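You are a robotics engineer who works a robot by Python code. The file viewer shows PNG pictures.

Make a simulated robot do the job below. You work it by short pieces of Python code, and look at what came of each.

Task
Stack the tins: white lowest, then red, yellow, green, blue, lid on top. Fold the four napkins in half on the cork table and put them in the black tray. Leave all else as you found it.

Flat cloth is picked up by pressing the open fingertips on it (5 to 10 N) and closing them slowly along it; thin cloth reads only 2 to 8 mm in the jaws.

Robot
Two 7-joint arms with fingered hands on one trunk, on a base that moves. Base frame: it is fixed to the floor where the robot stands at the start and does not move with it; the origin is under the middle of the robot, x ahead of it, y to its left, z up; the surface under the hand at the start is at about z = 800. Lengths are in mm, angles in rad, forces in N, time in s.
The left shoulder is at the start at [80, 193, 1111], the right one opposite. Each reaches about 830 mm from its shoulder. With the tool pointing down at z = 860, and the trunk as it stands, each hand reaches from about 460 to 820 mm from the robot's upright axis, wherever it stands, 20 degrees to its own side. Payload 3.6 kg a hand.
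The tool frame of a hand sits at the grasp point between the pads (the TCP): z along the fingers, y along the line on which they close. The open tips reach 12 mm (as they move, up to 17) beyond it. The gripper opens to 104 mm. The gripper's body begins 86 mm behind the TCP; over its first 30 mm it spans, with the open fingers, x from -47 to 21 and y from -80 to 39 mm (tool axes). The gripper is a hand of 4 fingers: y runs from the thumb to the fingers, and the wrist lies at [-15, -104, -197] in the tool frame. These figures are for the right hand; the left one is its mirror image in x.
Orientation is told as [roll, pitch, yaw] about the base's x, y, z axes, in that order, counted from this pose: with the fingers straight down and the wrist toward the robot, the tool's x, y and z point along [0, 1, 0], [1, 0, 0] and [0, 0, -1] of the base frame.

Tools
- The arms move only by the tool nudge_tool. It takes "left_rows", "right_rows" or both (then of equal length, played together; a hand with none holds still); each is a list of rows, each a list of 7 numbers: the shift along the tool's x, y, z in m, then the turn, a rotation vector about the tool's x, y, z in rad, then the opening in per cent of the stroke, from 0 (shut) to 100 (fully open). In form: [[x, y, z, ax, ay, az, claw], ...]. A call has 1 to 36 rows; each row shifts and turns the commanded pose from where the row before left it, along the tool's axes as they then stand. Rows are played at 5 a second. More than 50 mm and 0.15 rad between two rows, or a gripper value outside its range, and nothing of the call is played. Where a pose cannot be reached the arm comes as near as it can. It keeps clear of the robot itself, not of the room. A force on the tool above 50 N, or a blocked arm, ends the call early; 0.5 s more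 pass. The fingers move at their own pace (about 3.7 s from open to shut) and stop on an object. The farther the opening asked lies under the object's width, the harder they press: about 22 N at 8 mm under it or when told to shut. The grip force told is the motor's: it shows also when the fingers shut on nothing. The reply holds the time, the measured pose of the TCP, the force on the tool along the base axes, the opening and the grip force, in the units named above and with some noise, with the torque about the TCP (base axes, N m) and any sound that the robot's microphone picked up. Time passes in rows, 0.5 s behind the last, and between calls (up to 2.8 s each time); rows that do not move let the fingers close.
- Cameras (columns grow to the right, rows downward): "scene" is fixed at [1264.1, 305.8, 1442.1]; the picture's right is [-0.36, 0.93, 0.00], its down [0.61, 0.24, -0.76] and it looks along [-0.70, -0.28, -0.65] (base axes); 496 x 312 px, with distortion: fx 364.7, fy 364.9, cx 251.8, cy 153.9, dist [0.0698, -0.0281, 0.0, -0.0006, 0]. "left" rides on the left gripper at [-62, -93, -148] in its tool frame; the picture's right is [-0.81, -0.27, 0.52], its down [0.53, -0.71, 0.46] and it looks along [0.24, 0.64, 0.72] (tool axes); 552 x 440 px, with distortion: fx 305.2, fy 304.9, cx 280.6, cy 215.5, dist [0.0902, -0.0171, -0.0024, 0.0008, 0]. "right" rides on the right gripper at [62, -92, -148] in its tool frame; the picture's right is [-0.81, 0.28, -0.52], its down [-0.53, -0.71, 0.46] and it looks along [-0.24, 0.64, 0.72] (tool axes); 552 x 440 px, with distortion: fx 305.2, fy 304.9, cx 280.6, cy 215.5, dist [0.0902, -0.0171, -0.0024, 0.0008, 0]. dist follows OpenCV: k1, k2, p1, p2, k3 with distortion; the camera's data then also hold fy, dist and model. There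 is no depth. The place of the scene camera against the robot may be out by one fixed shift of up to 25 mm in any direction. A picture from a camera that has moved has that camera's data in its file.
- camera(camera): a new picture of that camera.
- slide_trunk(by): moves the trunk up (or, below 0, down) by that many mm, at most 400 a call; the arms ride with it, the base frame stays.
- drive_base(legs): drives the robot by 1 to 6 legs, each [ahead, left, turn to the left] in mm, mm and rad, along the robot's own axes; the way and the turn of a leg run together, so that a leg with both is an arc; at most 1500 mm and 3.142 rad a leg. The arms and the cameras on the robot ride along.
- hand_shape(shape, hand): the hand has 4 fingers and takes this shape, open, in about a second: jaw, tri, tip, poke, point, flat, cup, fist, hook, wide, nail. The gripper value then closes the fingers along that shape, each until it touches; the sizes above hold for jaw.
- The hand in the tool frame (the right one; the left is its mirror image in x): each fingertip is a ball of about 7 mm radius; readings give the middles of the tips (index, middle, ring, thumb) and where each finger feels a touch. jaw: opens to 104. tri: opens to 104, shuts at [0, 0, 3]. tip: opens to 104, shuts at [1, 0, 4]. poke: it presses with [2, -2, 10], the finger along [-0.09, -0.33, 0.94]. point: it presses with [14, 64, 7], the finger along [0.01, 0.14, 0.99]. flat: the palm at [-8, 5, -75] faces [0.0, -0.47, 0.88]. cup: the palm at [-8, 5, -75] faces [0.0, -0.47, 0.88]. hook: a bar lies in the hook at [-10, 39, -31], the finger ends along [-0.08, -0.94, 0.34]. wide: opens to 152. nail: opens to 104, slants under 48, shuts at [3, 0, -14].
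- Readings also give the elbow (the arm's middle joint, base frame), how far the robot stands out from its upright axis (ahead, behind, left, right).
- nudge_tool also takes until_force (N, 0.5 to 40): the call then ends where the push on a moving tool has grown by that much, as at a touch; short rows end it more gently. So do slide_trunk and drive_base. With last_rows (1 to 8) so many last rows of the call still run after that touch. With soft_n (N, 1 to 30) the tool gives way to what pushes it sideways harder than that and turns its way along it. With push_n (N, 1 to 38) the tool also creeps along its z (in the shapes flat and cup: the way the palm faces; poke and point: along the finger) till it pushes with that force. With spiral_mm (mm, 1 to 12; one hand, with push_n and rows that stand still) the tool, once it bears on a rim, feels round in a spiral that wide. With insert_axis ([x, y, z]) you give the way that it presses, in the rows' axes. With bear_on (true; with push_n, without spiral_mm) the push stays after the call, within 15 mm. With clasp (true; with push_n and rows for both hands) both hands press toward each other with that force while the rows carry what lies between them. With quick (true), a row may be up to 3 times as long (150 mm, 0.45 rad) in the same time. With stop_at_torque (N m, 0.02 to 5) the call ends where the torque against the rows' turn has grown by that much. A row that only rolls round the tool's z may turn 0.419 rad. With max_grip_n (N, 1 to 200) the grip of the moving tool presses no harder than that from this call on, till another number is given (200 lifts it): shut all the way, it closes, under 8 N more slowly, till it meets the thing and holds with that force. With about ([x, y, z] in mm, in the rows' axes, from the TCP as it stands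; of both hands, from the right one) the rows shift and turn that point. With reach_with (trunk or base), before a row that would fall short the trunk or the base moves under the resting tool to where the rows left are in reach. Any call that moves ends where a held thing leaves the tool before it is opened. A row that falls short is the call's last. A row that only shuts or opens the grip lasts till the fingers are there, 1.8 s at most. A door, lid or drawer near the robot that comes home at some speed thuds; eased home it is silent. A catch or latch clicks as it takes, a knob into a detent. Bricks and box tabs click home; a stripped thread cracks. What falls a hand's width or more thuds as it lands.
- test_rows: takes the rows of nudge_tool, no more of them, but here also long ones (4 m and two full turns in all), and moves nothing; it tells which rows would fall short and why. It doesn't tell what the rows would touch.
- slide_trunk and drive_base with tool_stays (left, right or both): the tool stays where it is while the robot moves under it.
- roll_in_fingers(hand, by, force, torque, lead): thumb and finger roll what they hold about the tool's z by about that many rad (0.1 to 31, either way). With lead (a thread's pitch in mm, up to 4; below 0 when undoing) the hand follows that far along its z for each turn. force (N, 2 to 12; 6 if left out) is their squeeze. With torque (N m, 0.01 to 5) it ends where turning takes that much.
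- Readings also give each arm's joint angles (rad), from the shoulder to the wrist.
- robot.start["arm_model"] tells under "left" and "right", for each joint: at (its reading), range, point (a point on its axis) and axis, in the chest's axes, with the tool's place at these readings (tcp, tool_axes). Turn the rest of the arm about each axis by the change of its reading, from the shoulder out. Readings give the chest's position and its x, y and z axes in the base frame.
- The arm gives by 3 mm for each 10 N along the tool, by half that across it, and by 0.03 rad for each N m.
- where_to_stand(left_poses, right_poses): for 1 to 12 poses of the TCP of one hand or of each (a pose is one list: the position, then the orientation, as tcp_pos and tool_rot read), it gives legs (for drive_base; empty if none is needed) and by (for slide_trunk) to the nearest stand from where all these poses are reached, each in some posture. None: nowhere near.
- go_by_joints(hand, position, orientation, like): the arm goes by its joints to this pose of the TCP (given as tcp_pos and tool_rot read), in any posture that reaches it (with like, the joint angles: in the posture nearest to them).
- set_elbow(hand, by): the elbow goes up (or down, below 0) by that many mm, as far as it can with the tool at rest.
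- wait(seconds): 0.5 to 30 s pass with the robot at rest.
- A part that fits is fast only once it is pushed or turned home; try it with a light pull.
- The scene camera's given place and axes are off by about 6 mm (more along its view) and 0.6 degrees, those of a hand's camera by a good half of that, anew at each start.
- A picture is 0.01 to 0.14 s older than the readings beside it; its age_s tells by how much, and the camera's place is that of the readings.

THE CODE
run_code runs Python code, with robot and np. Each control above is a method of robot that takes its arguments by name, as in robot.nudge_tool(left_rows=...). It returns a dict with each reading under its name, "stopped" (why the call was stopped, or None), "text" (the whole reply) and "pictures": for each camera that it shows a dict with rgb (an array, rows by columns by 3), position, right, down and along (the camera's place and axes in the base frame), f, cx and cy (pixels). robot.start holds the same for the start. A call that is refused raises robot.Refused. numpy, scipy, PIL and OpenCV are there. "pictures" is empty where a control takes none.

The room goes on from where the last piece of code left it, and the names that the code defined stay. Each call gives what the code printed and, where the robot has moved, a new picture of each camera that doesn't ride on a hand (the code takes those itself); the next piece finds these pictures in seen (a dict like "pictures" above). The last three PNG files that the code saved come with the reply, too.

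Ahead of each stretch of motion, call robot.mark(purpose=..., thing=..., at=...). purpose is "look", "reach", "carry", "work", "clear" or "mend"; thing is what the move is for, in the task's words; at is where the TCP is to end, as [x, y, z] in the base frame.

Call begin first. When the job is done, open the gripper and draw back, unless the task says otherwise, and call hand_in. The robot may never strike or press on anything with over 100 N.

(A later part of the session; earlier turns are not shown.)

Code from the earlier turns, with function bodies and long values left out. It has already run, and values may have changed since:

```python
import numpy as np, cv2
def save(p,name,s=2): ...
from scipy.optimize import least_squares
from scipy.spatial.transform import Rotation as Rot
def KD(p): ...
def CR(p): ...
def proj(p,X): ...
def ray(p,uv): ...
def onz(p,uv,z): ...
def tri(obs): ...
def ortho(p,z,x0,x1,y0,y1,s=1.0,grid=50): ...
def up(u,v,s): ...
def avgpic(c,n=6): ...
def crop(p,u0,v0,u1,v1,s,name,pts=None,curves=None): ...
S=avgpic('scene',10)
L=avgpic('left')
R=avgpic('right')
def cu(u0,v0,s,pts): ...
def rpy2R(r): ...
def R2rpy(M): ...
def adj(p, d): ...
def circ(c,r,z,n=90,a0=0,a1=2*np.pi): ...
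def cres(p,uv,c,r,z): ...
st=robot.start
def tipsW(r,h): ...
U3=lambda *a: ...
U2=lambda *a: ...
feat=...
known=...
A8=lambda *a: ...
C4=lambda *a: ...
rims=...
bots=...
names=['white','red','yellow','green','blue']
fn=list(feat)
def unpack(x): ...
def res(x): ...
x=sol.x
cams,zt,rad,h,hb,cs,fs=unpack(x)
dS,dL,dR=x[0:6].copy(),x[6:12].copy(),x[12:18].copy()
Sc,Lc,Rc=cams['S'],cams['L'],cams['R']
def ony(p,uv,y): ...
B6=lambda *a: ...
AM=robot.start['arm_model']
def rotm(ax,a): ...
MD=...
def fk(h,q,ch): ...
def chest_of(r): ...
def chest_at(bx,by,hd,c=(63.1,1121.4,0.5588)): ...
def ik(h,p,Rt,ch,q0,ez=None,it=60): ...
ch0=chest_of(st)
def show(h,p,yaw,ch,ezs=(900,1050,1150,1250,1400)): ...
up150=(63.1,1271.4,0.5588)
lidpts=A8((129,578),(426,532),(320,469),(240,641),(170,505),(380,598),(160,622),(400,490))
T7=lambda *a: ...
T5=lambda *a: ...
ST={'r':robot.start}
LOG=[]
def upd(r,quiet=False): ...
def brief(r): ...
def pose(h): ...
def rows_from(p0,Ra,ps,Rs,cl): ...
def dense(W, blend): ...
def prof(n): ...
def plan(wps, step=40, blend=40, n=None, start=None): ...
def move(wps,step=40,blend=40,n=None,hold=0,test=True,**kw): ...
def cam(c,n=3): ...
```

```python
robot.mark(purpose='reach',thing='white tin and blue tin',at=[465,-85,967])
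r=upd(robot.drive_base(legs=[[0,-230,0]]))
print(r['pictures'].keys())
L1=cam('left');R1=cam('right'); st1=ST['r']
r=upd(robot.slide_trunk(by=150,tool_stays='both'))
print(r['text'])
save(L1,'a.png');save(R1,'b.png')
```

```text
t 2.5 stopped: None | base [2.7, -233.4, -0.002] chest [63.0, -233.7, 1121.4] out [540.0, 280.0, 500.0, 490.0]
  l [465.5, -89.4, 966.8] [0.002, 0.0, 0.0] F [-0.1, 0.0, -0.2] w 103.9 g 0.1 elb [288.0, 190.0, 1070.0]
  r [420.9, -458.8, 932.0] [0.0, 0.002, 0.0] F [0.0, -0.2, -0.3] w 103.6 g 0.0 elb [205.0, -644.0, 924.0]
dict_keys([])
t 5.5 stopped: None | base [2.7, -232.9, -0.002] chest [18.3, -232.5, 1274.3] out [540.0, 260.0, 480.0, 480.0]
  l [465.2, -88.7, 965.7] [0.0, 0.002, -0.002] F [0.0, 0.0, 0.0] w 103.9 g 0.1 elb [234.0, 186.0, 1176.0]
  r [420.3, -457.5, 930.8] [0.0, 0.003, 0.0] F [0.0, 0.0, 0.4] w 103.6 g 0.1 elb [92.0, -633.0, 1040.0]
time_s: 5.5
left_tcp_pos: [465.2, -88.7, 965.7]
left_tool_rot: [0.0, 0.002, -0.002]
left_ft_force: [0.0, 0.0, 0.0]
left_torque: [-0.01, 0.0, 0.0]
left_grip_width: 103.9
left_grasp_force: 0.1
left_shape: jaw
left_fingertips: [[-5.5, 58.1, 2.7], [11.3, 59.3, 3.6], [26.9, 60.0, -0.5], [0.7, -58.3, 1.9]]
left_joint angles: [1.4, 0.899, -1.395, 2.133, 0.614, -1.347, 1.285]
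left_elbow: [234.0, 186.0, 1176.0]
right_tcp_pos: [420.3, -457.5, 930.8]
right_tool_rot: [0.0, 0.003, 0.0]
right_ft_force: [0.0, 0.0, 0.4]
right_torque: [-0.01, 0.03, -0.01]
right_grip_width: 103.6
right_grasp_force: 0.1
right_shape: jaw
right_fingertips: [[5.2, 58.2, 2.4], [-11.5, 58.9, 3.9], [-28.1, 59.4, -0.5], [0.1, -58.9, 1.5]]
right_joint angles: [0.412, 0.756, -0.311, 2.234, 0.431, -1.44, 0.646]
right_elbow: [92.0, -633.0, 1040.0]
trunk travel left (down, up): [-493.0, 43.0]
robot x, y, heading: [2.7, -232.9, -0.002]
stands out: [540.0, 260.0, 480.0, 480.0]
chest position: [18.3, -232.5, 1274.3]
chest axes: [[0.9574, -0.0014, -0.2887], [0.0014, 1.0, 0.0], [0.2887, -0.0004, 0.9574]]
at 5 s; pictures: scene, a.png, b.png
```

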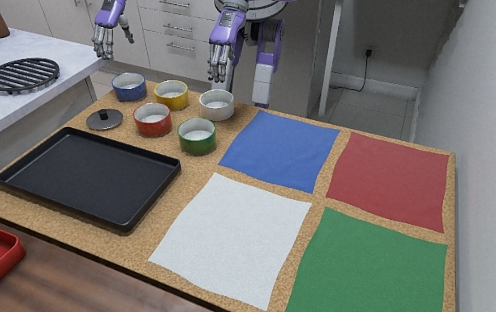

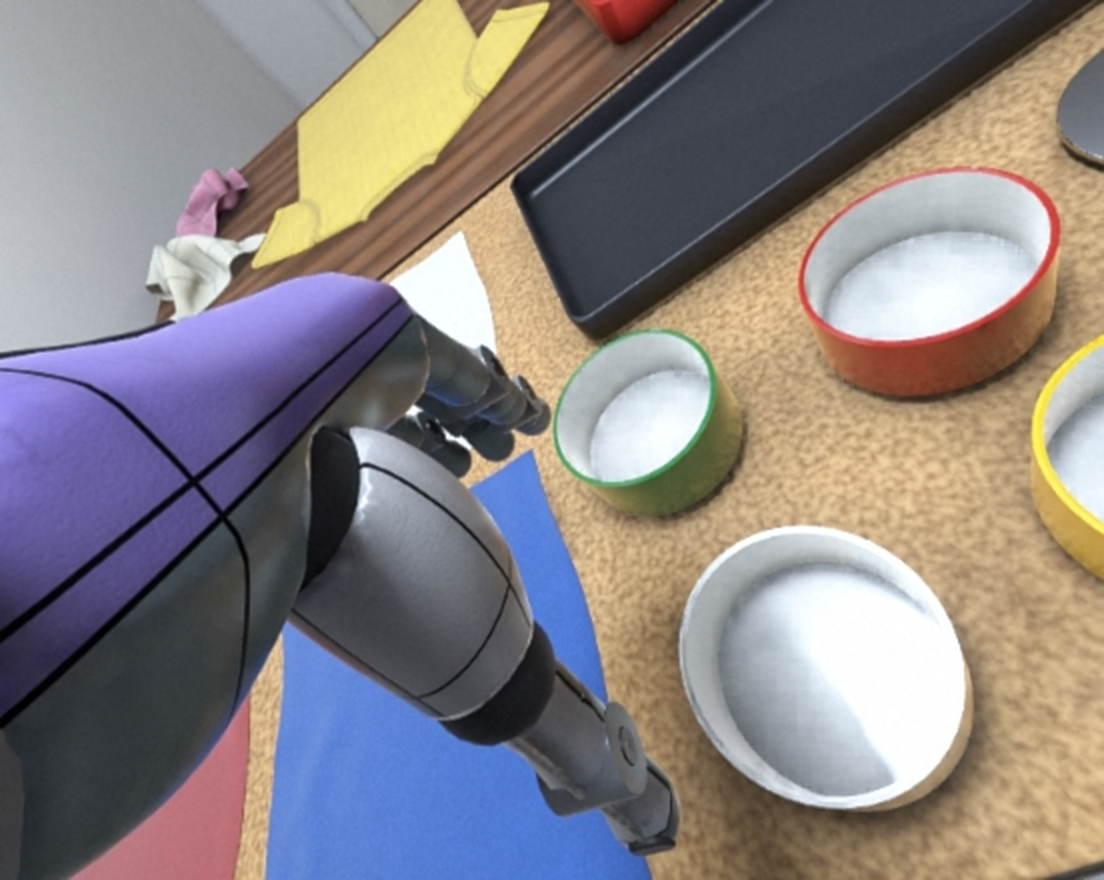

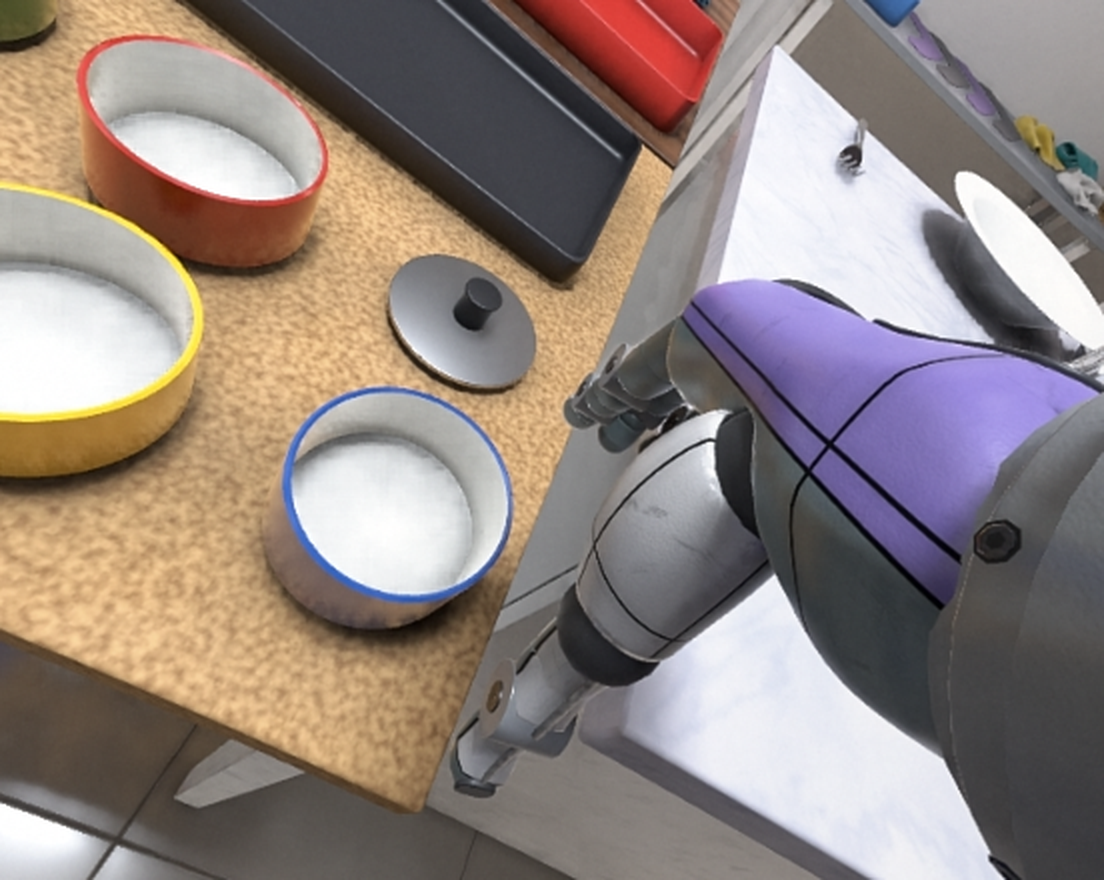

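```python
from scipy.ndimage import map_coordinates, gaussian_filter1d
def samp(p,uv):
    im=p['rgb'].astype(float)
    return np.stack([map_coordinates(im[...,k],[uv[...,1],uv[...,0]],order=1,mode='nearest') for k in range(3)],-1)
def ring_edges(p,c3,r0,kind='in',Rm=np.eye(3),w=4,n=120,thr=12):
    a=np.linspace(0,2*np.pi,n,endpoint=False); out=[];ang=[]
    for t in a:
        d=Rm@np.array([np.cos(t),np.sin(t),0]); tg=Rm@np.array([-np.sin(t),np.cos(t),0])
        u=proj(p,c3+d*r0); ut=proj(p,c3+d*r0+tg*.5)-u; ur=proj(p,c3+d*(r0+.5))-u
        H,W=p['rgb'].shape[:2]
        if not(4<u[0]<W-5 and 4<u[1]<H-5): continue
        nn=np.array([ut[1],-ut[0]]);nn/=np.linalg.norm(nn)
        if nn@ur<0: nn=-nn
        s=np.arange(-w-1,w+1.01,.25); ut/=np.linalg.norm(ut)
        col=np.mean([samp(p,u+s[:,None]*nn+k*ut) for k in (-1,0,1)],0)
        f=-col.min(1)
        g=gaussian_filter1d(f,2,order=1)*4
        k=4+np.argmax(g[4:-4])
        if g[k]<thr or k in (4,len(g)-5): continue
        dk=(g[k-1]-g[k+1])/(2*(g[k-1]-2*g[k]+g[k+1])+1e-9)
        out.append(u+(s[k]+.25*np.clip(dk,-1,1))*nn);ang.append(t)
    return np.array(out).reshape(-1,2),np.array(ang)
def unadj(p,d):
    C2=CR(p); C=Rot.from_rotvec(d[3:6]).as_matrix()@C2; q=dict(p); q['right'],q['down'],q['along']=C; q['position']=p['position']-C.T@d[:3]; return q
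RAW={'S':S,'L':L,'R':R,'L1':unadj(L1,dL),'R1':unadj(R1,dR)}
CUR={'S':Sc,'L':Lc,'R':Rc,'L1':L1,'R1':R1}
def match(pa,pb,z,cent,half=22,srch=9,s=1.5):
    out=[]
    for (X,Y) in cent:
        ok=True
        for p in (pa,pb):
            uv=proj(p,np.array([[X+a,Y+b,z] for a in(-half,half) for b in(-half,half)]))
            if uv.min()<2 or uv[:,0].max()>p['rgb'].shape[1]-3 or uv[:,1].max()>p['rgb'].shape[0]-3: ok=False
        if not ok: continue
        A=ortho(pa,z,X-half,X+half,Y-half,Y+half,s,0).astype(np.float32); B=ortho(pb,z,X-half-srch*4/3,X+half+srch*4/3,Y-half-srch*4/3,Y+half+srch*4/3,s,0).astype(np.float32)
        cork=lambda I:((I[...,0]>I[...,1]+10)&(I[...,1]>I[...,2]+12)&(I[...,2]>0.35*I[...,0])).mean()
        if cork(A)<.97 or cork(B)<.8: continue
        hp=lambda I:(lambda g:cv2.GaussianBlur(g,(0,0),1.5)-cv2.GaussianBlur(g,(0,0),7))(I.mean(2))
        M=cv2.matchTemplate(hp(B),hp(A),cv2.TM_CCOEFF_NORMED); i,j=np.unravel_index(M.argmax(),M.shape)
        if M[i,j]<.55 or i in(0,M.shape[0]-1) or j in(0,M.shape[1]-1): continue
        di=(M[i-1,j]-M[i+1,j])/(2*(M[i-1,j]-2*M[i,j]+M[i+1,j]));dj=(M[i,j-1]-M[i,j+1])/(2*(M[i,j-1]-2*M[i,j]+M[i,j+1]))
        dx=-((i+di)/s-srch*4/3);dy=-((j+dj)/s-srch*4/3)
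        out.append((proj(pa,np.array([X,Y,z])),proj(pb,np.array([X+dx,Y+dy,z])),(X,Y,round(dx,1),round(dy,1),round(float(M[i,j]),2))))
    return out
cent=[(X,Y) for X in range(390,700,20) for Y in range(-470,0,20)]
MT={}
for a,b in [('L1','R'),('R1','R'),('L1','R1'),('L','R'),('L','L1')]:
    MT[a,b]=match(CUR[a],CUR[b],800.4,cent,half=14); print(a,b,len(MT[a,b]),[m[2] for m in MT[a,b]][::4][:10])
EDG=[]
for k,ns in {'R':['green','red','yellow','blue'],'R1':['red','yellow','blue'],'L':['green'],'L1':['green','red','yellow'],'S':['green','red','yellow','blue']}.items():
    for n_ in ns:
        e,a=ring_edges(CUR[k],np.r_[cs[n_],850.5],47.3,w=2.5 if k=='S' else 5,thr=20,n=40 if k=='S' else 72)
        EDG.append((n_,k,e)); print(k,n_,len(e))
for k,nm in (('L1','a.png'),('R1','b.png')):
    crop(CUR[k],0,0,552,440,2,nm,curves=[e for n_,kk,e in EDG if kk==k]+[proj(CUR[k],circ(cs['white'],50.1,850.5))])
```

```text
L1 R 30 [(410, -170, np.float64(-0.2), np.float64(1.4), 0.68), (510, -230, np.float64(-0.7), np.float64(1.0), 0.88), (530, -190, np.float64(-0.6), np.float64(1.0), 0.96), (550, -170, np.float64(-0.5), np.float64(1.1), 0.95), (570, -190, np.float64(-0.6), np.float64(1.2), 0.82), (590, -170, np.float64(-0.4), np.float64(1.6), 0.78), (650, -190, np.float64(-0.9), np.float64(1.3), 0.96), (690, -210, np.float64(0.1), np.float64(1.1), 0.66)]
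R1 R 4 [(410, -370, np.float64(-0.8), np.float64(0.9), 0.83)]
L1 R1 5 [(670, -350, np.float64(-0.6), np.float64(0.6), 0.95), (690, -310, np.float64(0.2), np.float64(0.4), 0.59)]
L R 2 [(550, -50, np.float64(0.3), np.float64(0.7), 0.94)]
L L1 2 [(550, -50, np.float64(0.4), np.float64(-1.2), 0.93)]
R green 70
R red 50
R yellow 31
R blue 72
R1 red 70
R1 yellow 35
R1 blue 72
L green 37
L1 green 68
L1 red 72
L1 yellow 17
S green 40
S red 40
S yellow 26
S blue 40
at 5 s; pictures: a.png, b.png
```

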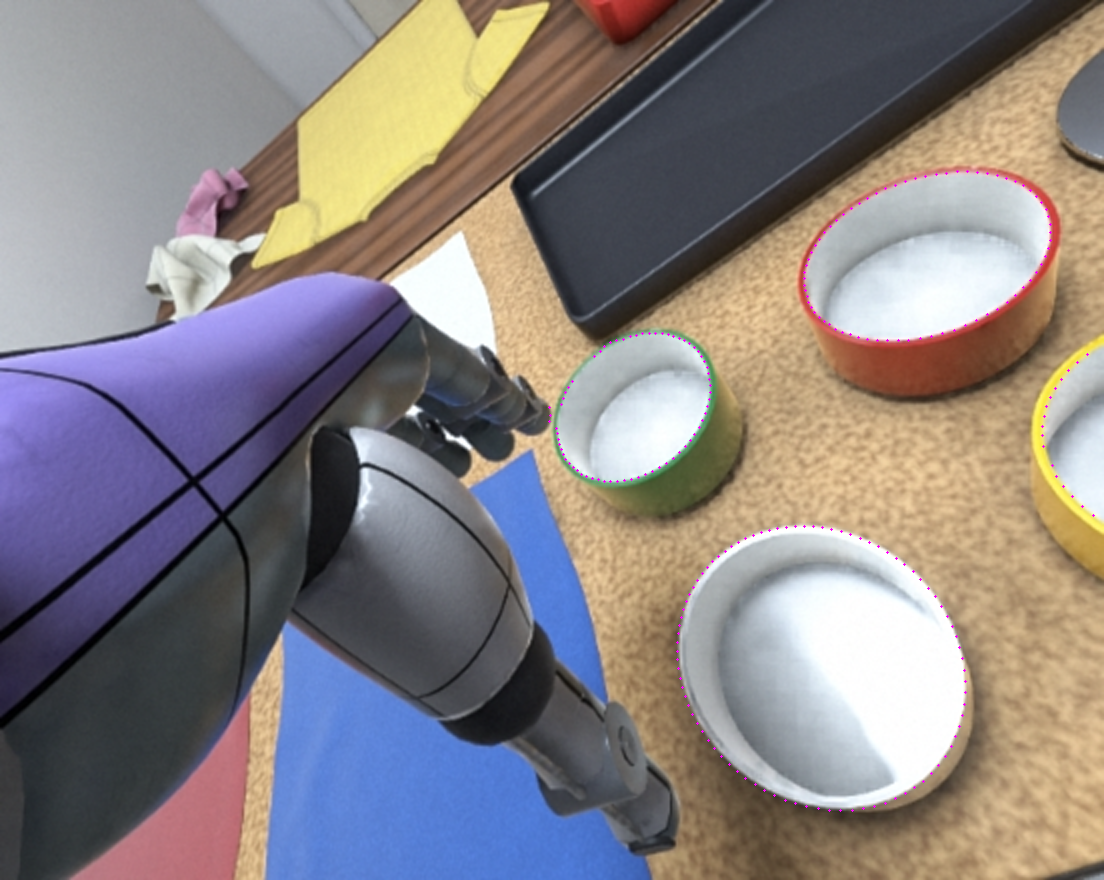

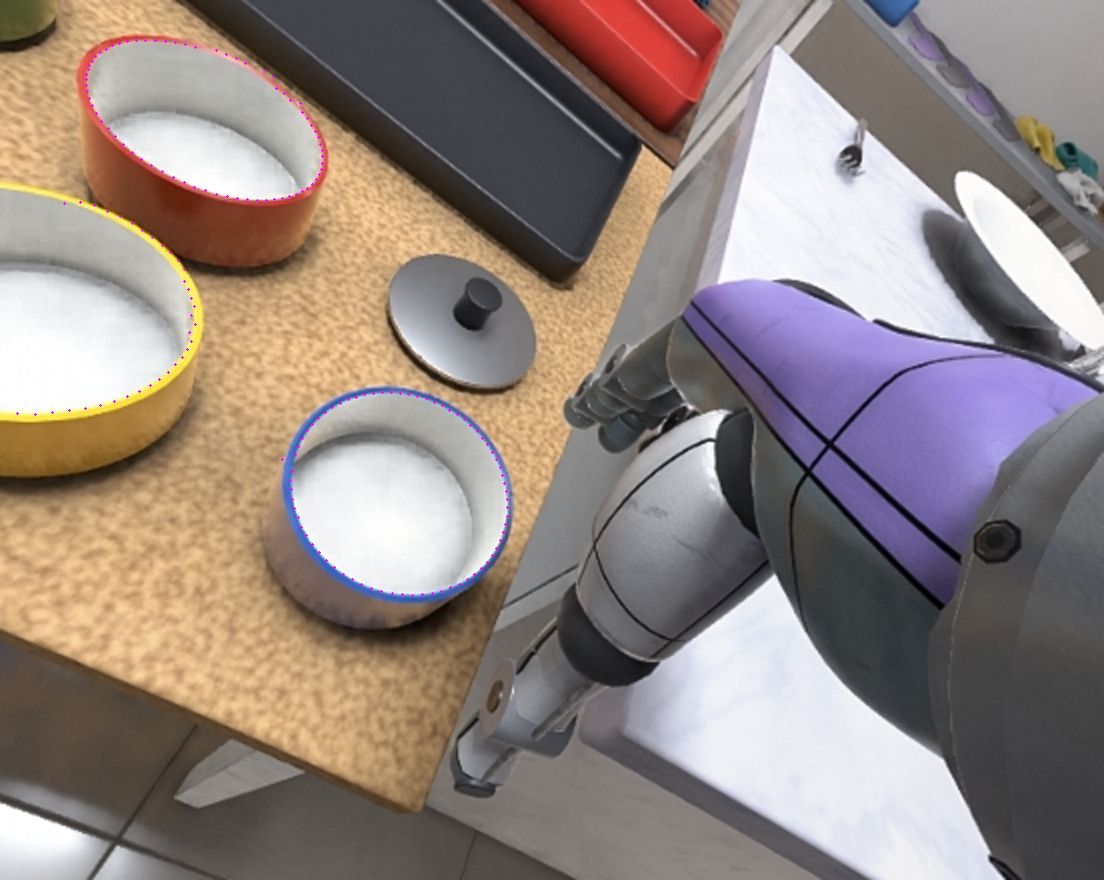

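```python
def unpack2(x):
    cams={'S':adj(S,x[0:6]),'L':adj(L,x[6:12]),'R':adj(R,x[12:18]),'L1':adj(RAW['L1'],x[6:12]),'R1':adj(RAW['R1'],x[12:18])}
    cams['L1']['position']=cams['L1']['position']+x[-6:-3]; cams['R1']['position']=cams['R1']['position']+x[-3:]
    return cams,x[18],x[19],x[20],x[21],dict(zip(names,x[22:32].reshape(5,2))),dict(zip(fn,x[32:44].reshape(-1,2))),x[44]
rims2=rims+[('white','L1',U2((680,650),(805,525),(720,555),(900,558),(730,768),(830,808)))]
def res2(x):
    cams,zt,rad,h,hb,cs,fs,ri=unpack2(x); o=[]
    o+=list(x[0:3]/14)+list(x[3:6]/0.01)+list(x[-6:]/0.5)
    for k in (6,12): o+=list(x[k:k+3]/[3.5,3.5,7])+list(x[k+3:k+6]/0.006)
    o+=[(zt-800)/5,(hb-4)/4]
    for n,ob in feat.items():
        for c,uv in ob.items(): o+=list((proj(cams[c],np.r_[fs[n],zt+1.5])-uv)/0.6)
    for c,X,uv,s in known: o+=list((proj(cams[c],X)-uv)/s)
    for n,c,uv in rims2: o+=list(cres(cams[c],uv,cs[n],rad,zt+h)/0.8)
    for n,c,uv in bots: o+=list(cres(cams[c],uv,cs[n],rad,zt+hb)/0.8)
    for n,c,uv in EDG: o+=list(cres(cams[c],uv,cs[n],ri,zt+h)/0.8)
    for (a,b),ms in MT.items():
        ua=np.array([m[0] for m in ms]);ub=np.array([m[1] for m in ms])
        o+=list(((onz(cams[a],ua,zt)-onz(cams[b],ub,zt))[:,:2]/0.5).ravel())
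    return np.array(o)
sol=least_squares(res2,np.r_[x,47.3,np.zeros(6)],x_scale='jac',loss='soft_l1'); x2=sol.x
cams,zt,rad,hh,hb,cs,fs,ri=unpack2(x2); print(sol.cost,len(sol.fun));print(x2[:18].reshape(3,6),x2[-6:]); print(zt,rad,ri,hh,hb,cs)
dS,dL,dR=x2[0:6].copy(),x2[6:12].copy(),x2[12:18].copy()
Sc=cams['S'];R1=cams['R1'];L1=cams['L1']
print('table corner',onz(R1,U2((418,806),(672,172),(0,626)),zt))
print('counter corner',tri([(Sc,U3((338,155))[0]),(R1,U2((622,730))[0])]),'far',tri([(cams['R'],U2((920,181))[0]),(R1,U2((778,46))[0])]))
crop(R1,180,115,280,205,10,'a.png')
robot.mark(purpose='reach',thing='white tin and blue tin',at=[451,-122,832])
upd(robot.hand_shape(shape='wide',hand='left'),True);r=upd(robot.hand_shape(shape='wide',hand='right'))
print(r['left_fingertips'],r['right_fingertips'])
```

```text
192.21438107902785 987
[[ 7.303  4.082  5.981 -0.008 -0.005 -0.005]
 [-0.535 -5.091  8.69  -0.001 -0.001  0.008]
 [ 2.657 -1.748 -9.37   0.005  0.     0.002]] [-0.12  -0.     0.244 -0.124  0.315 -0.015]
799.9066073529954 50.31339110029272 47.23726331551405 50.339900072592854 7.114160016303707 {'white': array([ 450.34 , -122.731]), 'red': array([ 583.12 , -256.452]), 'yellow': array([ 454.341, -274.232]), 'green': array([ 603.243, -106.688]), 'blue': array([ 462.447, -419.707])}
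table corner [[ 365.883 -492.867  799.907]
 [ 973.034 -503.419  799.907]
 [ 367.354 -329.814  799.907]]
counter corner (array([ 394.239, -516.941,  897.531]), [array([-0.6, -0.3]), array([-2.9,  0.3])]) far (array([1148.396, -533.836,  897.18 ]), [array([ 0.2, -0.1]), array([-0.1,  0.2])])
t 7.2 stopped: None | base [2.7, -232.9, -0.002] chest [18.3, -232.5, 1274.4] out [560.0, 260.0, 480.0, 480.0]
  l [465.3, -88.5, 966.4] [0.0, 0.0, -0.002] F [0.1, 0.0, 0.0] w 151.9 g 0.1 elb [234.0, 186.0, 1176.0]
  r [420.5, -457.6, 931.8] [0.0, 0.002, 0.0] F [-0.1, 0.2, 0.1] w 150.5 g 0.1 elb [92.0, -633.0, 1040.0]
[[-5.3, 81.5, -14.9], [11.1, 83.7, -13.3], [28.7, 83.1, -16.3], [0.2, -83.4, -15.9]] [[6.3, 81.8, -13.3], [-10.5, 81.8, -11.8], [-28.8, 81.2, -15.4], [1.3, -83.5, -14.8]]
at 7 s; pictures: scene, a.png
```

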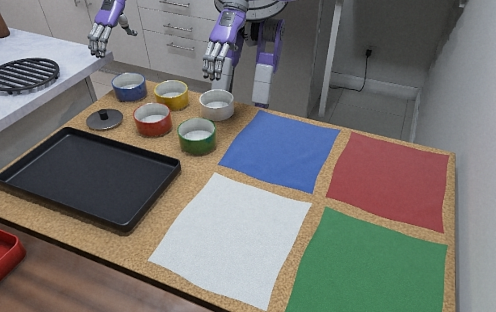

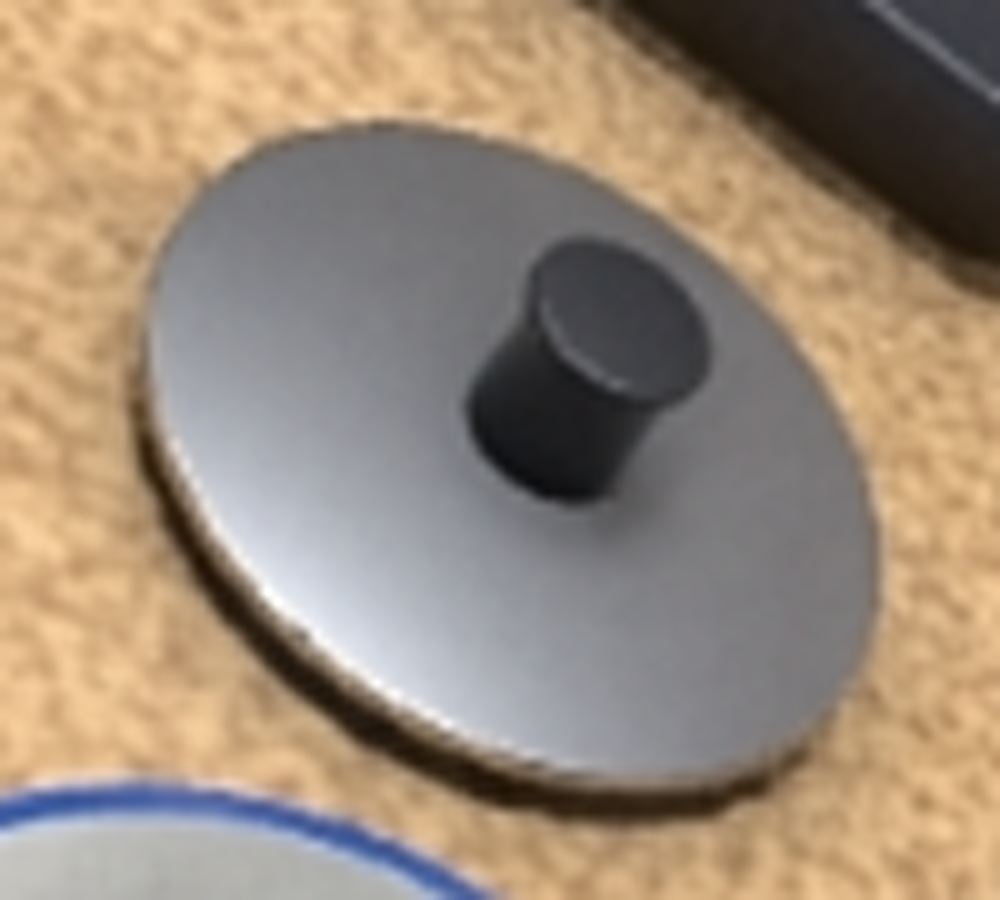

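```python
def tcp_for(h,c,yaw,off=None):
    off=np.array([5. if h=='left' else -5.,0,0]) if off is None else np.array([off[0],off[1],0.])
    return np.asarray(c,float)[:2]-(rpy2R([0,0,yaw])@off)[:2]
a=tcp_for('left',cs['white'],-0.3); b=tcp_for('right',cs['blue'],0)
robot.mark(purpose='reach',thing='white tin and blue tin',at=[*a,832])
r=move({'left':[([*a,895],-0.3,84),([*a,832],-0.3,82)],'right':[([*b,890],0,84),([*b,832],0,82)]},step=25,blend=20)
print(r['left_fingertips'],r['right_fingertips'])
Lp=cam('left');Rp=cam('right')
crop(Lp,0,0,552,440,2,'a.png',curves=[proj(Lp,circ(cs['white'],50.3,850.3))]);crop(Rp,0,0,552,440,2,'b.png',curves=[proj(Rp,circ(cs['blue'],50.3,850.3))])
```

```text
t 9.6 stopped: None | base [2.7, -232.9, -0.002] chest [17.2, -232.6, 1276.0] out [550.0, 260.0, 460.0, 420.0]
  l [449.1, -127.3, 832.2] [0.0, 0.0, -0.3] F [0.1, 0.1, 0.1] w 124.6 g 0.0 elb [224.0, 161.0, 1120.0]
  r [462.8, -414.5, 832.6] [0.0, 0.002, 0.0] F [-0.3, -0.1, -0.2] w 124.2 g 0.1 elb [110.0, -576.0, 1006.0]
   + left joints allow a turn about the tool's z of : [0.698, -2.269]
   + right joints allow a turn about the tool's z of : [3.316, -3.491]
[[-6.2, 68.7, -2.8], [11.0, 69.1, -2.0], [26.4, 70.2, -5.7], [0.7, -70.0, -3.4]] [[6.6, 68.3, -2.9], [-11.6, 69.7, -1.3], [-27.4, 70.1, -6.6], [0.1, -70.0, -4.7]]
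at 10 s; pictures: scene, a.png, b.png
```

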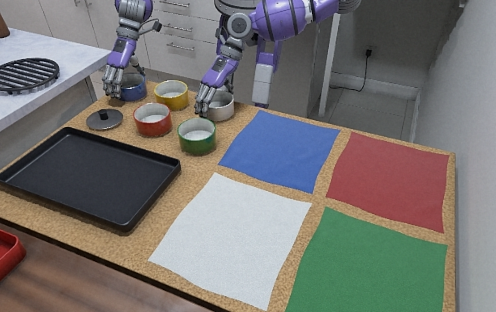

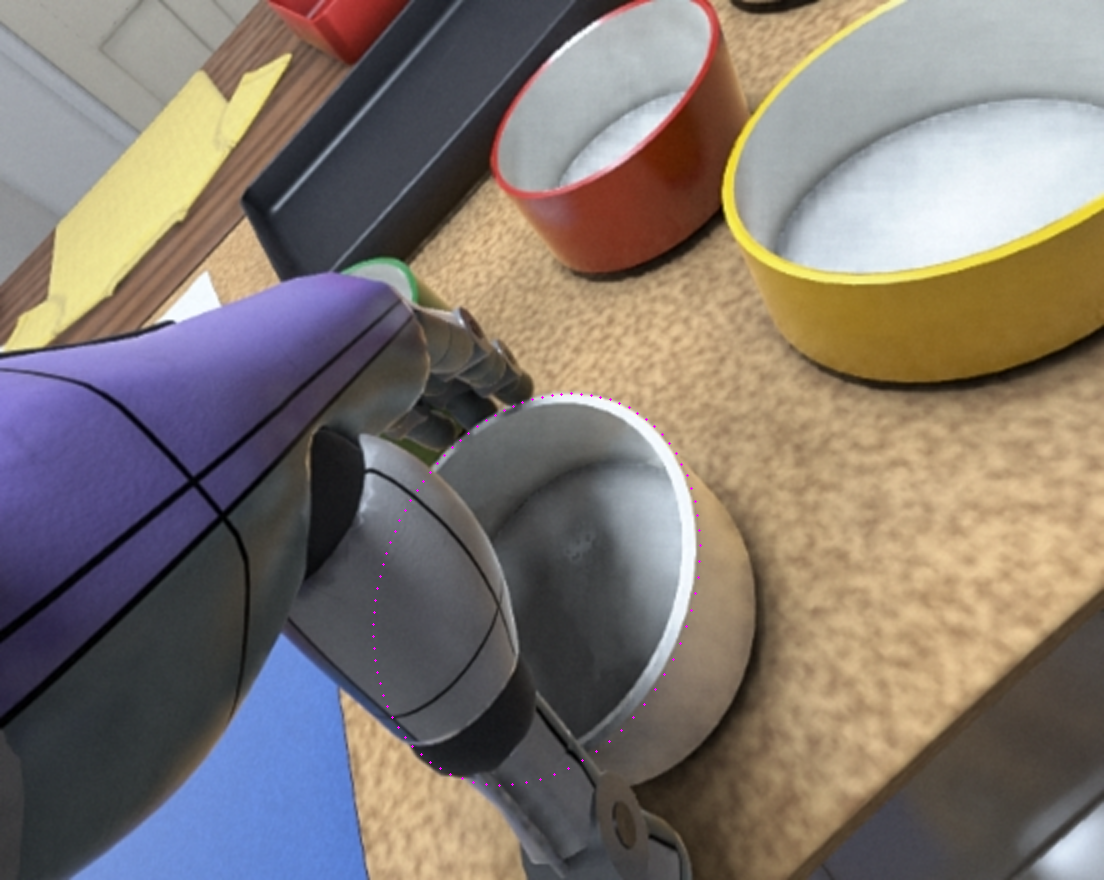

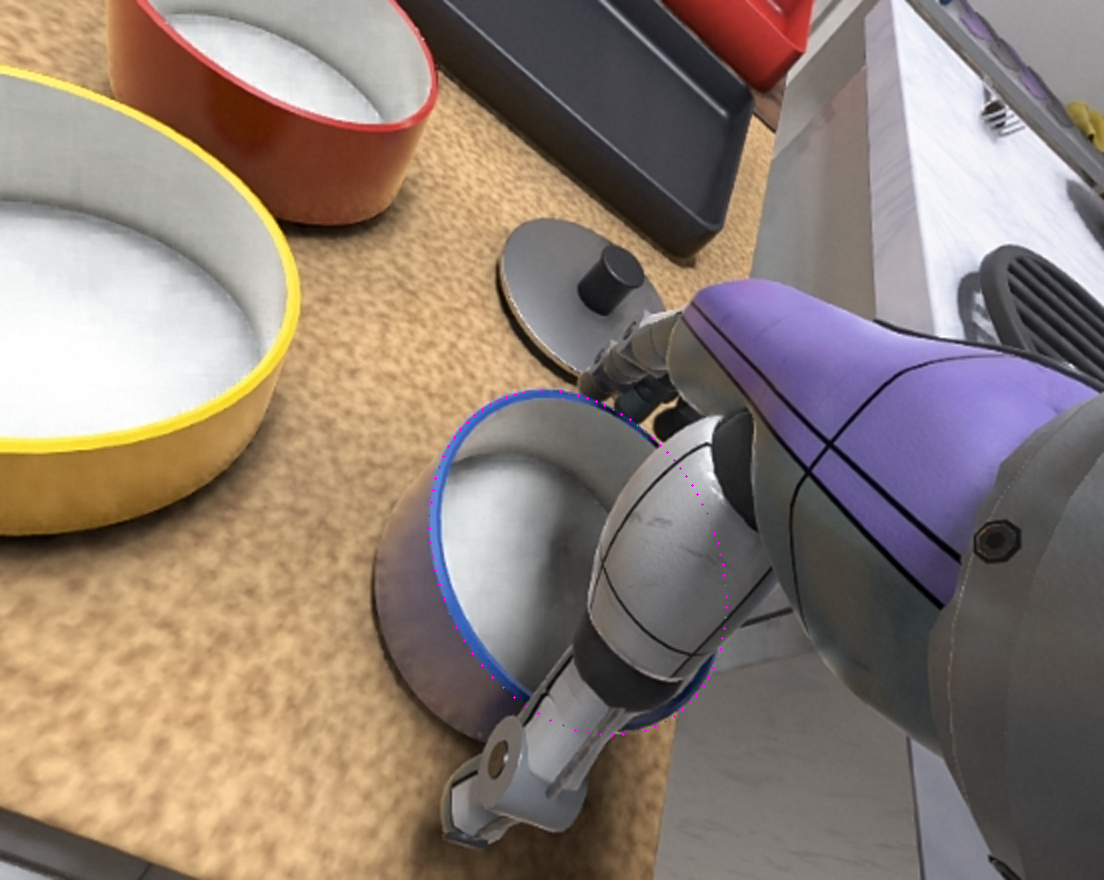

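```python
Z=lambda c,n=1:[[0,0,0,0,0,0,c]]*n
robot.mark(purpose='reach',thing='white tin and blue tin',at=[449,-127,832])
r=upd(robot.nudge_tool(left_rows=Z(55,2),right_rows=Z(55,2),max_grip_n=12))
print(r['left_fingertips'],r['right_fingertips'])
Lp=cam('left');Rp=cam('right')
crop(Lp,100,150,420,440,3,'a.png',curves=[proj(Lp,circ(cs['white'],50.3,850.3))]);crop(Rp,140,150,460,440,3,'b.png',curves=[proj(Rp,circ(cs['blue'],50.3,850.3))])
```

```text
t 11.1 stopped: None | base [2.7, -232.9, -0.002] chest [16.7, -232.5, 1276.0] out [540.0, 260.0, 460.0, 420.0]
  l [448.7, -127.2, 833.6] [0.0, 0.002, -0.3] F [-0.9, 0.2, 3.6] w 103.9 g 11.4 elb [225.0, 161.0, 1120.0]
  r [462.9, -414.4, 834.1] [0.0, 0.002, 0.0] F [-0.7, 0.5, 2.6] w 97.6 g 8.8 elb [111.0, -576.0, 1006.0]
   + left_mean force : [-0.51, 0.19, 1.68]
   + left_touch : [[-6.8, 50.6, -16.3], [11.2, 50.1, 4.1], None, [-0.9, -48.0, -15.9]]
   + right_mean force : [-0.82, 0.03, 1.73]
   + right_touch : [[6.1, 49.3, -15.6], [-10.9, 49.9, 3.5], None, [1.8, -48.8, -15.8]]
   + left joints allow a turn about the tool's z of : [0.698, -2.269]
   + right joints allow a turn about the tool's z of : [3.316, -3.491]
[[-6.3, 61.2, 2.2], [10.7, 55.9, 4.0], [27.9, 53.2, -0.5], [-0.5, -61.2, 0.5]] [[7.3, 60.4, 1.6], [-10.8, 56.6, 3.4], [-27.1, 55.4, -0.4], [0.4, -59.1, 1.4]]
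at 11 s; pictures: scene, a.png, b.png
```

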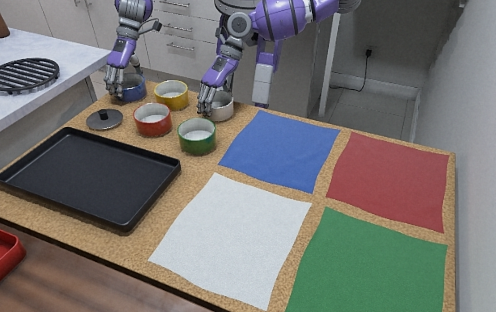

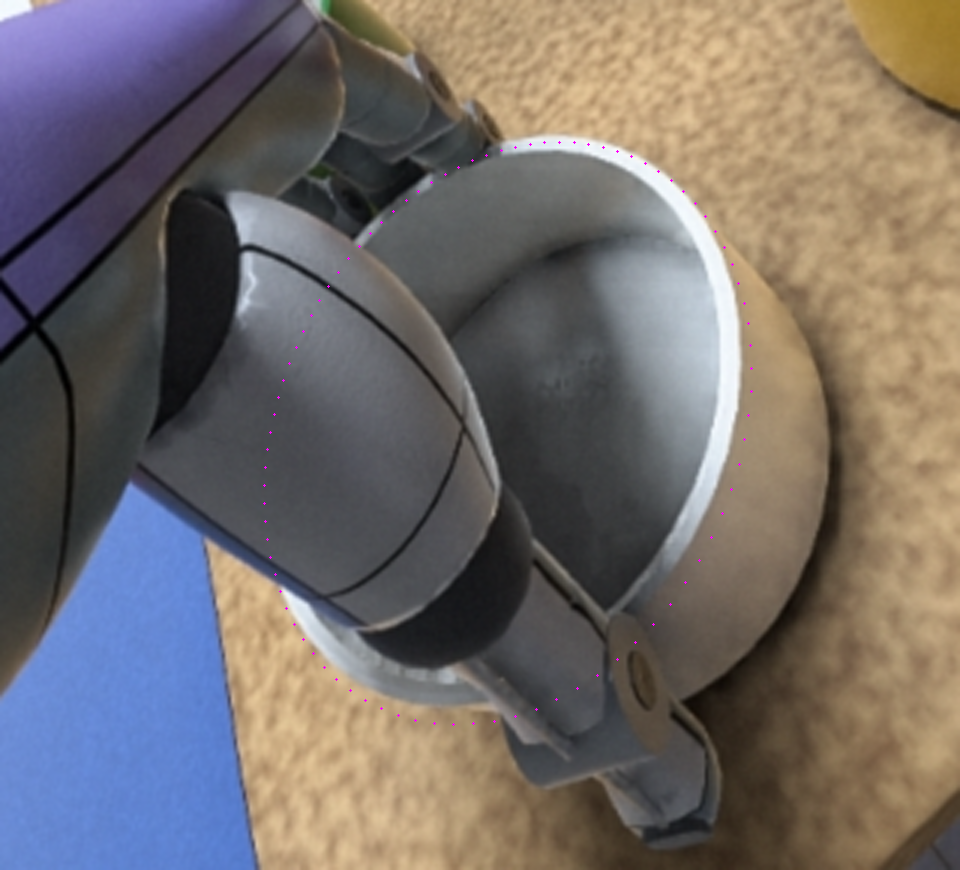

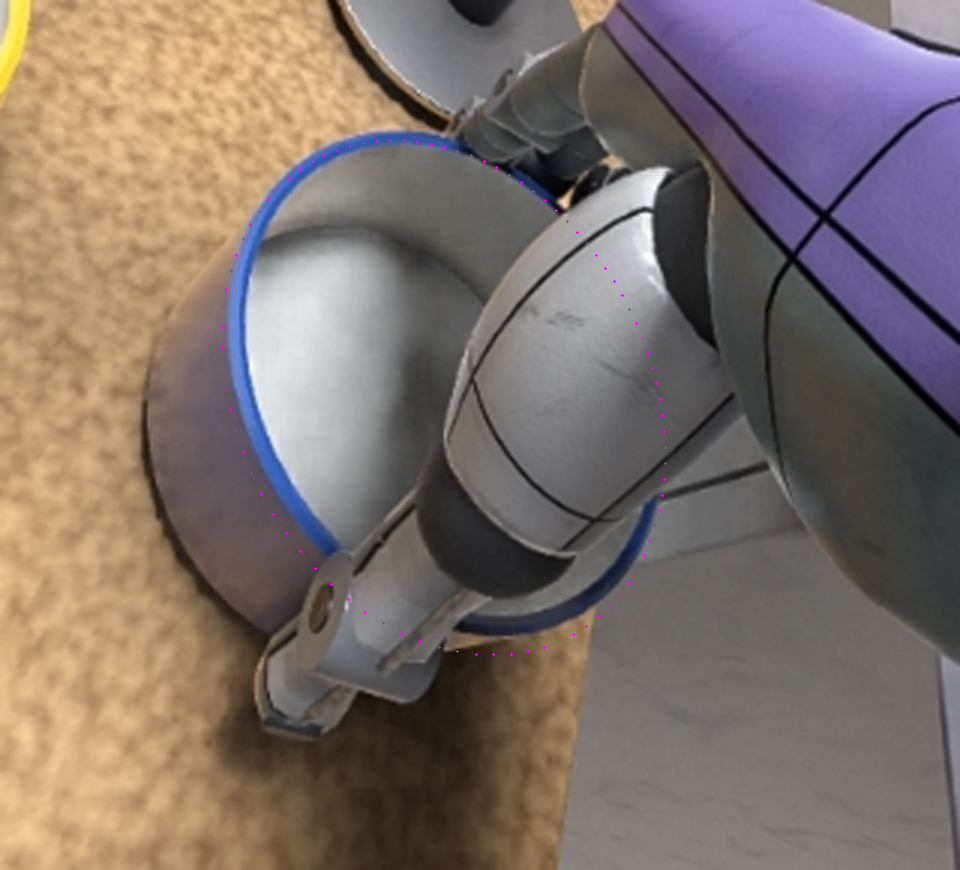

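```python
STK=np.array([447.,-422.]); YL=-0.45
a=tcp_for('left',STK,YL,(6,2))
robot.mark(purpose='carry',thing='white tin',at=[*a,834])
r=move({'left':[([449,-128,915],-0.3,55),([*a,915],YL,55),([*a,850],YL,55)],
        'right':[([461,-416,975],0.05,55),([380,-640,1010],0.4,55)]},step=30,blend=35)
print(r['left_fingertips'],r['right_fingertips'])
Lp=cam('left');Rp=cam('right')
save(Lp,'a.png');save(Rp,'b.png')
```

```text
t 12.2 stopped: stopped in row 5 (left hand): the held thing left the tool; the commanded pose is now the measured one | base [2.7, -232.9, -0.002] chest [17.8, -233.2, 1275.6] out [540.0, 260.0, 450.0, 430.0]
  l [448.9, -156.6, 912.3] [0.0, -0.003, -0.313] F [0.0, 0.0, -0.2] w 87.5 g 6.0 elb [247.0, 157.0, 1146.0]
  r [461.9, -416.2, 917.0] [0.002, 0.002, 0.03] F [-0.1, 0.3, -1.4] w 93.1 g 12.3 elb [133.0, -591.0, 1022.0]
   + right_touch : [[5.1, 48.6, -1.5], [-10.9, 48.4, 2.9], [-25.8, 46.5, 0.2], [0.7, -48.2, -8.7]]
   + left joints allow a turn about the tool's z of : [3.665, -2.094]
   + right joints allow a turn about the tool's z of : [1.745, -3.665]
   + stopped in row 5 (left hand) : the held thing left the tool; the commanded pose is now the measured one
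[[-6.1, 51.9, 6.5], [11.1, 49.0, 3.9], [27.6, 50.1, -0.4], [0.3, -48.2, 4.2]] [[7.1, 54.6, 4.3], [-10.5, 53.9, 3.3], [-28.1, 52.0, 0.5], [0.4, -56.5, 3.1]]
at 12 s; pictures: scene, a.png, b.png
```

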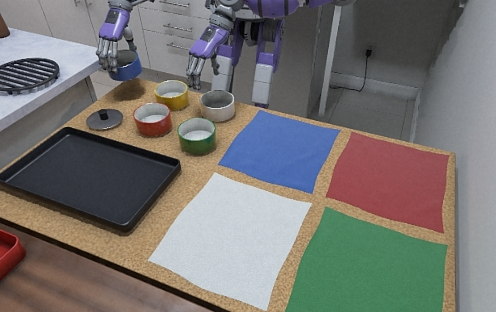

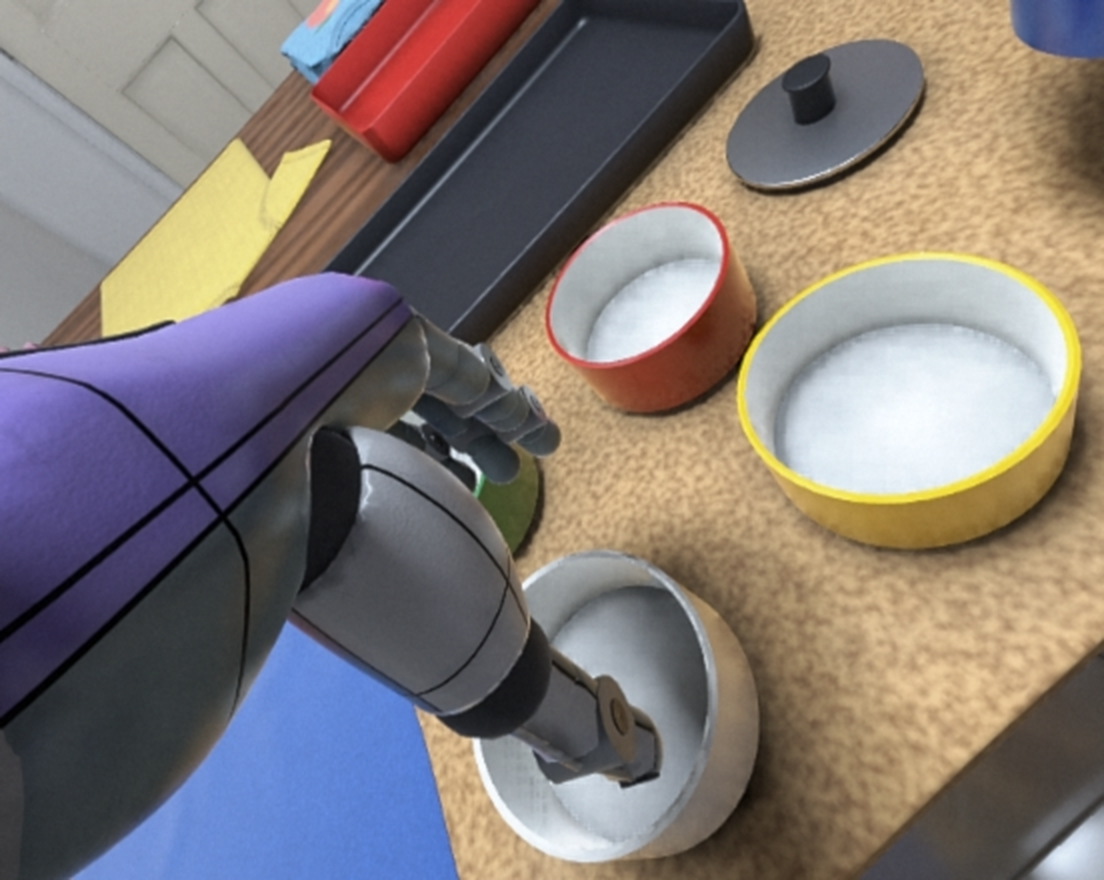

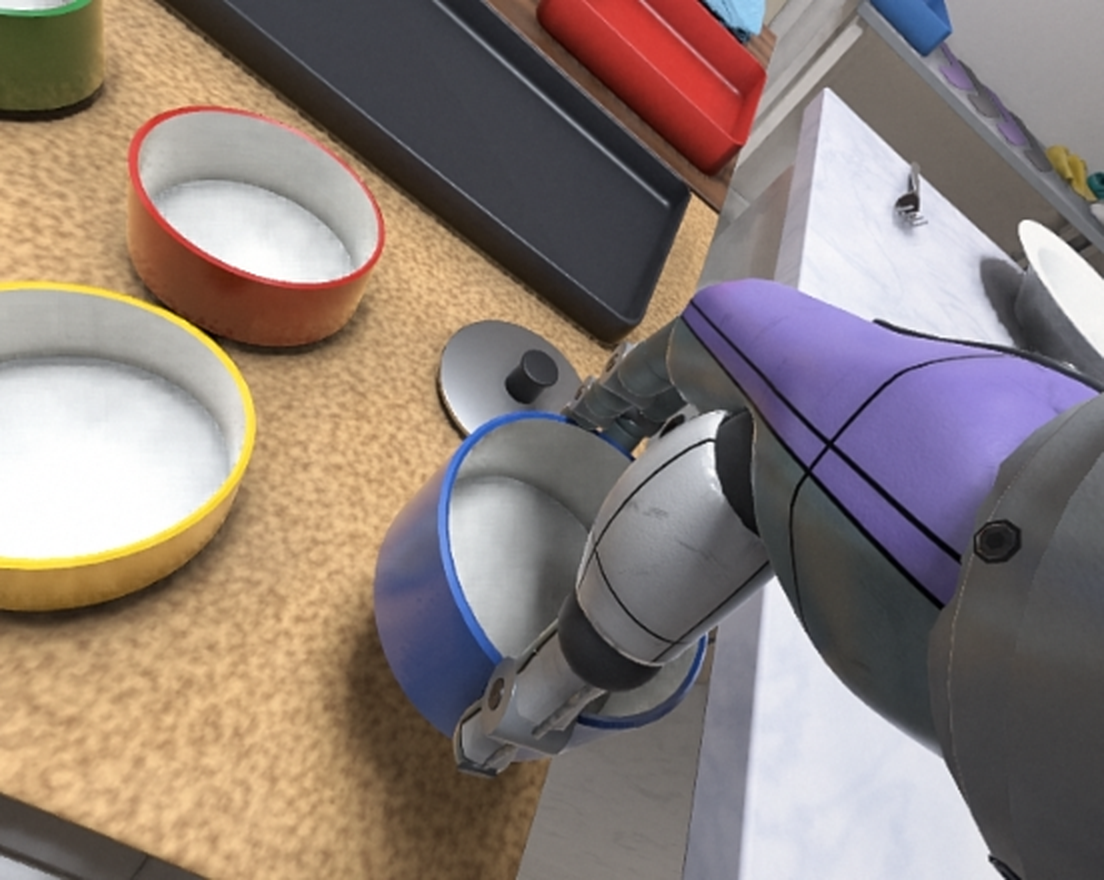

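```python
def fit_rim(p,c3,r0=47.24,free_z=False,tilt=False,w=5,thr=20,n=144,iters=3,Rm=np.eye(3),show=None,amask=None):
    c3=np.array(c3,float);Rm=Rm.copy()
    for it in range(iters):
        e,an=ring_edges(p,c3,r0,Rm=Rm,w=w if it==0 else min(w,3),n=n,thr=thr)
        if amask is not None: k=amask(e);e=e[k]
        d=ray(p,e)
        def f(v):
            c=c3+[v[0],v[1],v[2] if free_z else 0]; M=(Rot.from_rotvec([v[3],v[4],0]).as_matrix() if tilt else np.eye(3))@Rm
            t=((c-p['position'])@M[:,2])/(d@M[:,2]); X=p['position']+d*t[:,None]
            return np.r_[np.linalg.norm(X-c,axis=1)-r0,v[2]*.02,v[3:]*1.]
        s=least_squares(f,np.zeros(5),loss='cauchy',f_scale=.3,x_scale=[1,1,1,.02,.02]); v=s.x
        c3=c3+[v[0],v[1],v[2] if free_z else 0]
        if tilt: Rm=Rot.from_rotvec([v[3],v[4],0]).as_matrix()@Rm
    good=np.abs(s.fun[:-3])<.6
    if show:
        u=proj(p,c3+circ((0,0),r0,0)@Rm.T); H,W=p['rgb'].shape[:2]
        u0,v0=np.maximum(u[u[:,0]>-9000].min(0)-25,0).astype(int);u1,v1=np.minimum(u.max(0)+25,[W,H]).astype(int)
        crop(p,u0,v0,u1,v1,max(2,int(800/max(u1-u0,v1-v0))),show,pts=e[good],curves=[u])
    return c3,Rm[:,2],int(good.sum()),float(np.std(s.fun[:-3][good]))
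print('red',fit_rim(Lp,[*cs['red'],850.3]),fit_rim(Rp,[*cs['red'],850.3]))
print('yellow',fit_rim(Lp,[*cs['yellow'],850.3]),fit_rim(Rp,[*cs['yellow'],850.3]))
wp=U2((600,549),(560,558),(655,568),(474,745),(505,826),(590,863))
s_=least_squares(lambda v:cres(Lp,wp,v,50.3,850.3),cs['white']);print('white',s_.x,s_.fun); cw=s_.x
crop(Lp,220,260,400,440,5,'a.png',curves=[proj(Lp,circ(cw,50.3,850.3))])
pR,RR=pose('right')
o=fit_rim(Rp,pR+RR@[-5,0,-9],free_z=True,tilt=True,w=8,show='b.png');print(o,RR.T@(o[0]-pR))
```

```text
red (array([ 582.906, -258.034,  850.3  ]), array([0., 0., 1.]), 123, 0.16614017252715807) (array([ 583.241, -256.451,  850.3  ]), array([0., 0., 1.]), 133, 0.11923079288172782)
yellow (array([ 454.041, -275.155,  850.3  ]), array([0., 0., 1.]), 109, 0.14777489982662717) (array([ 453.896, -274.088,  850.3  ]), array([0., 0., 1.]), 66, 0.1728309908792382)
white [ 452.994 -120.598] [-0.223  0.234  0.623  1.271 -0.898  0.613]
(array([ 464.692, -424.776,  924.657]), array([ 0.115, -0.032,  0.993]), 93, 0.06163497599800979) [-8.64   2.519 -7.679]
at 12 s; pictures: a.png, b.png
```

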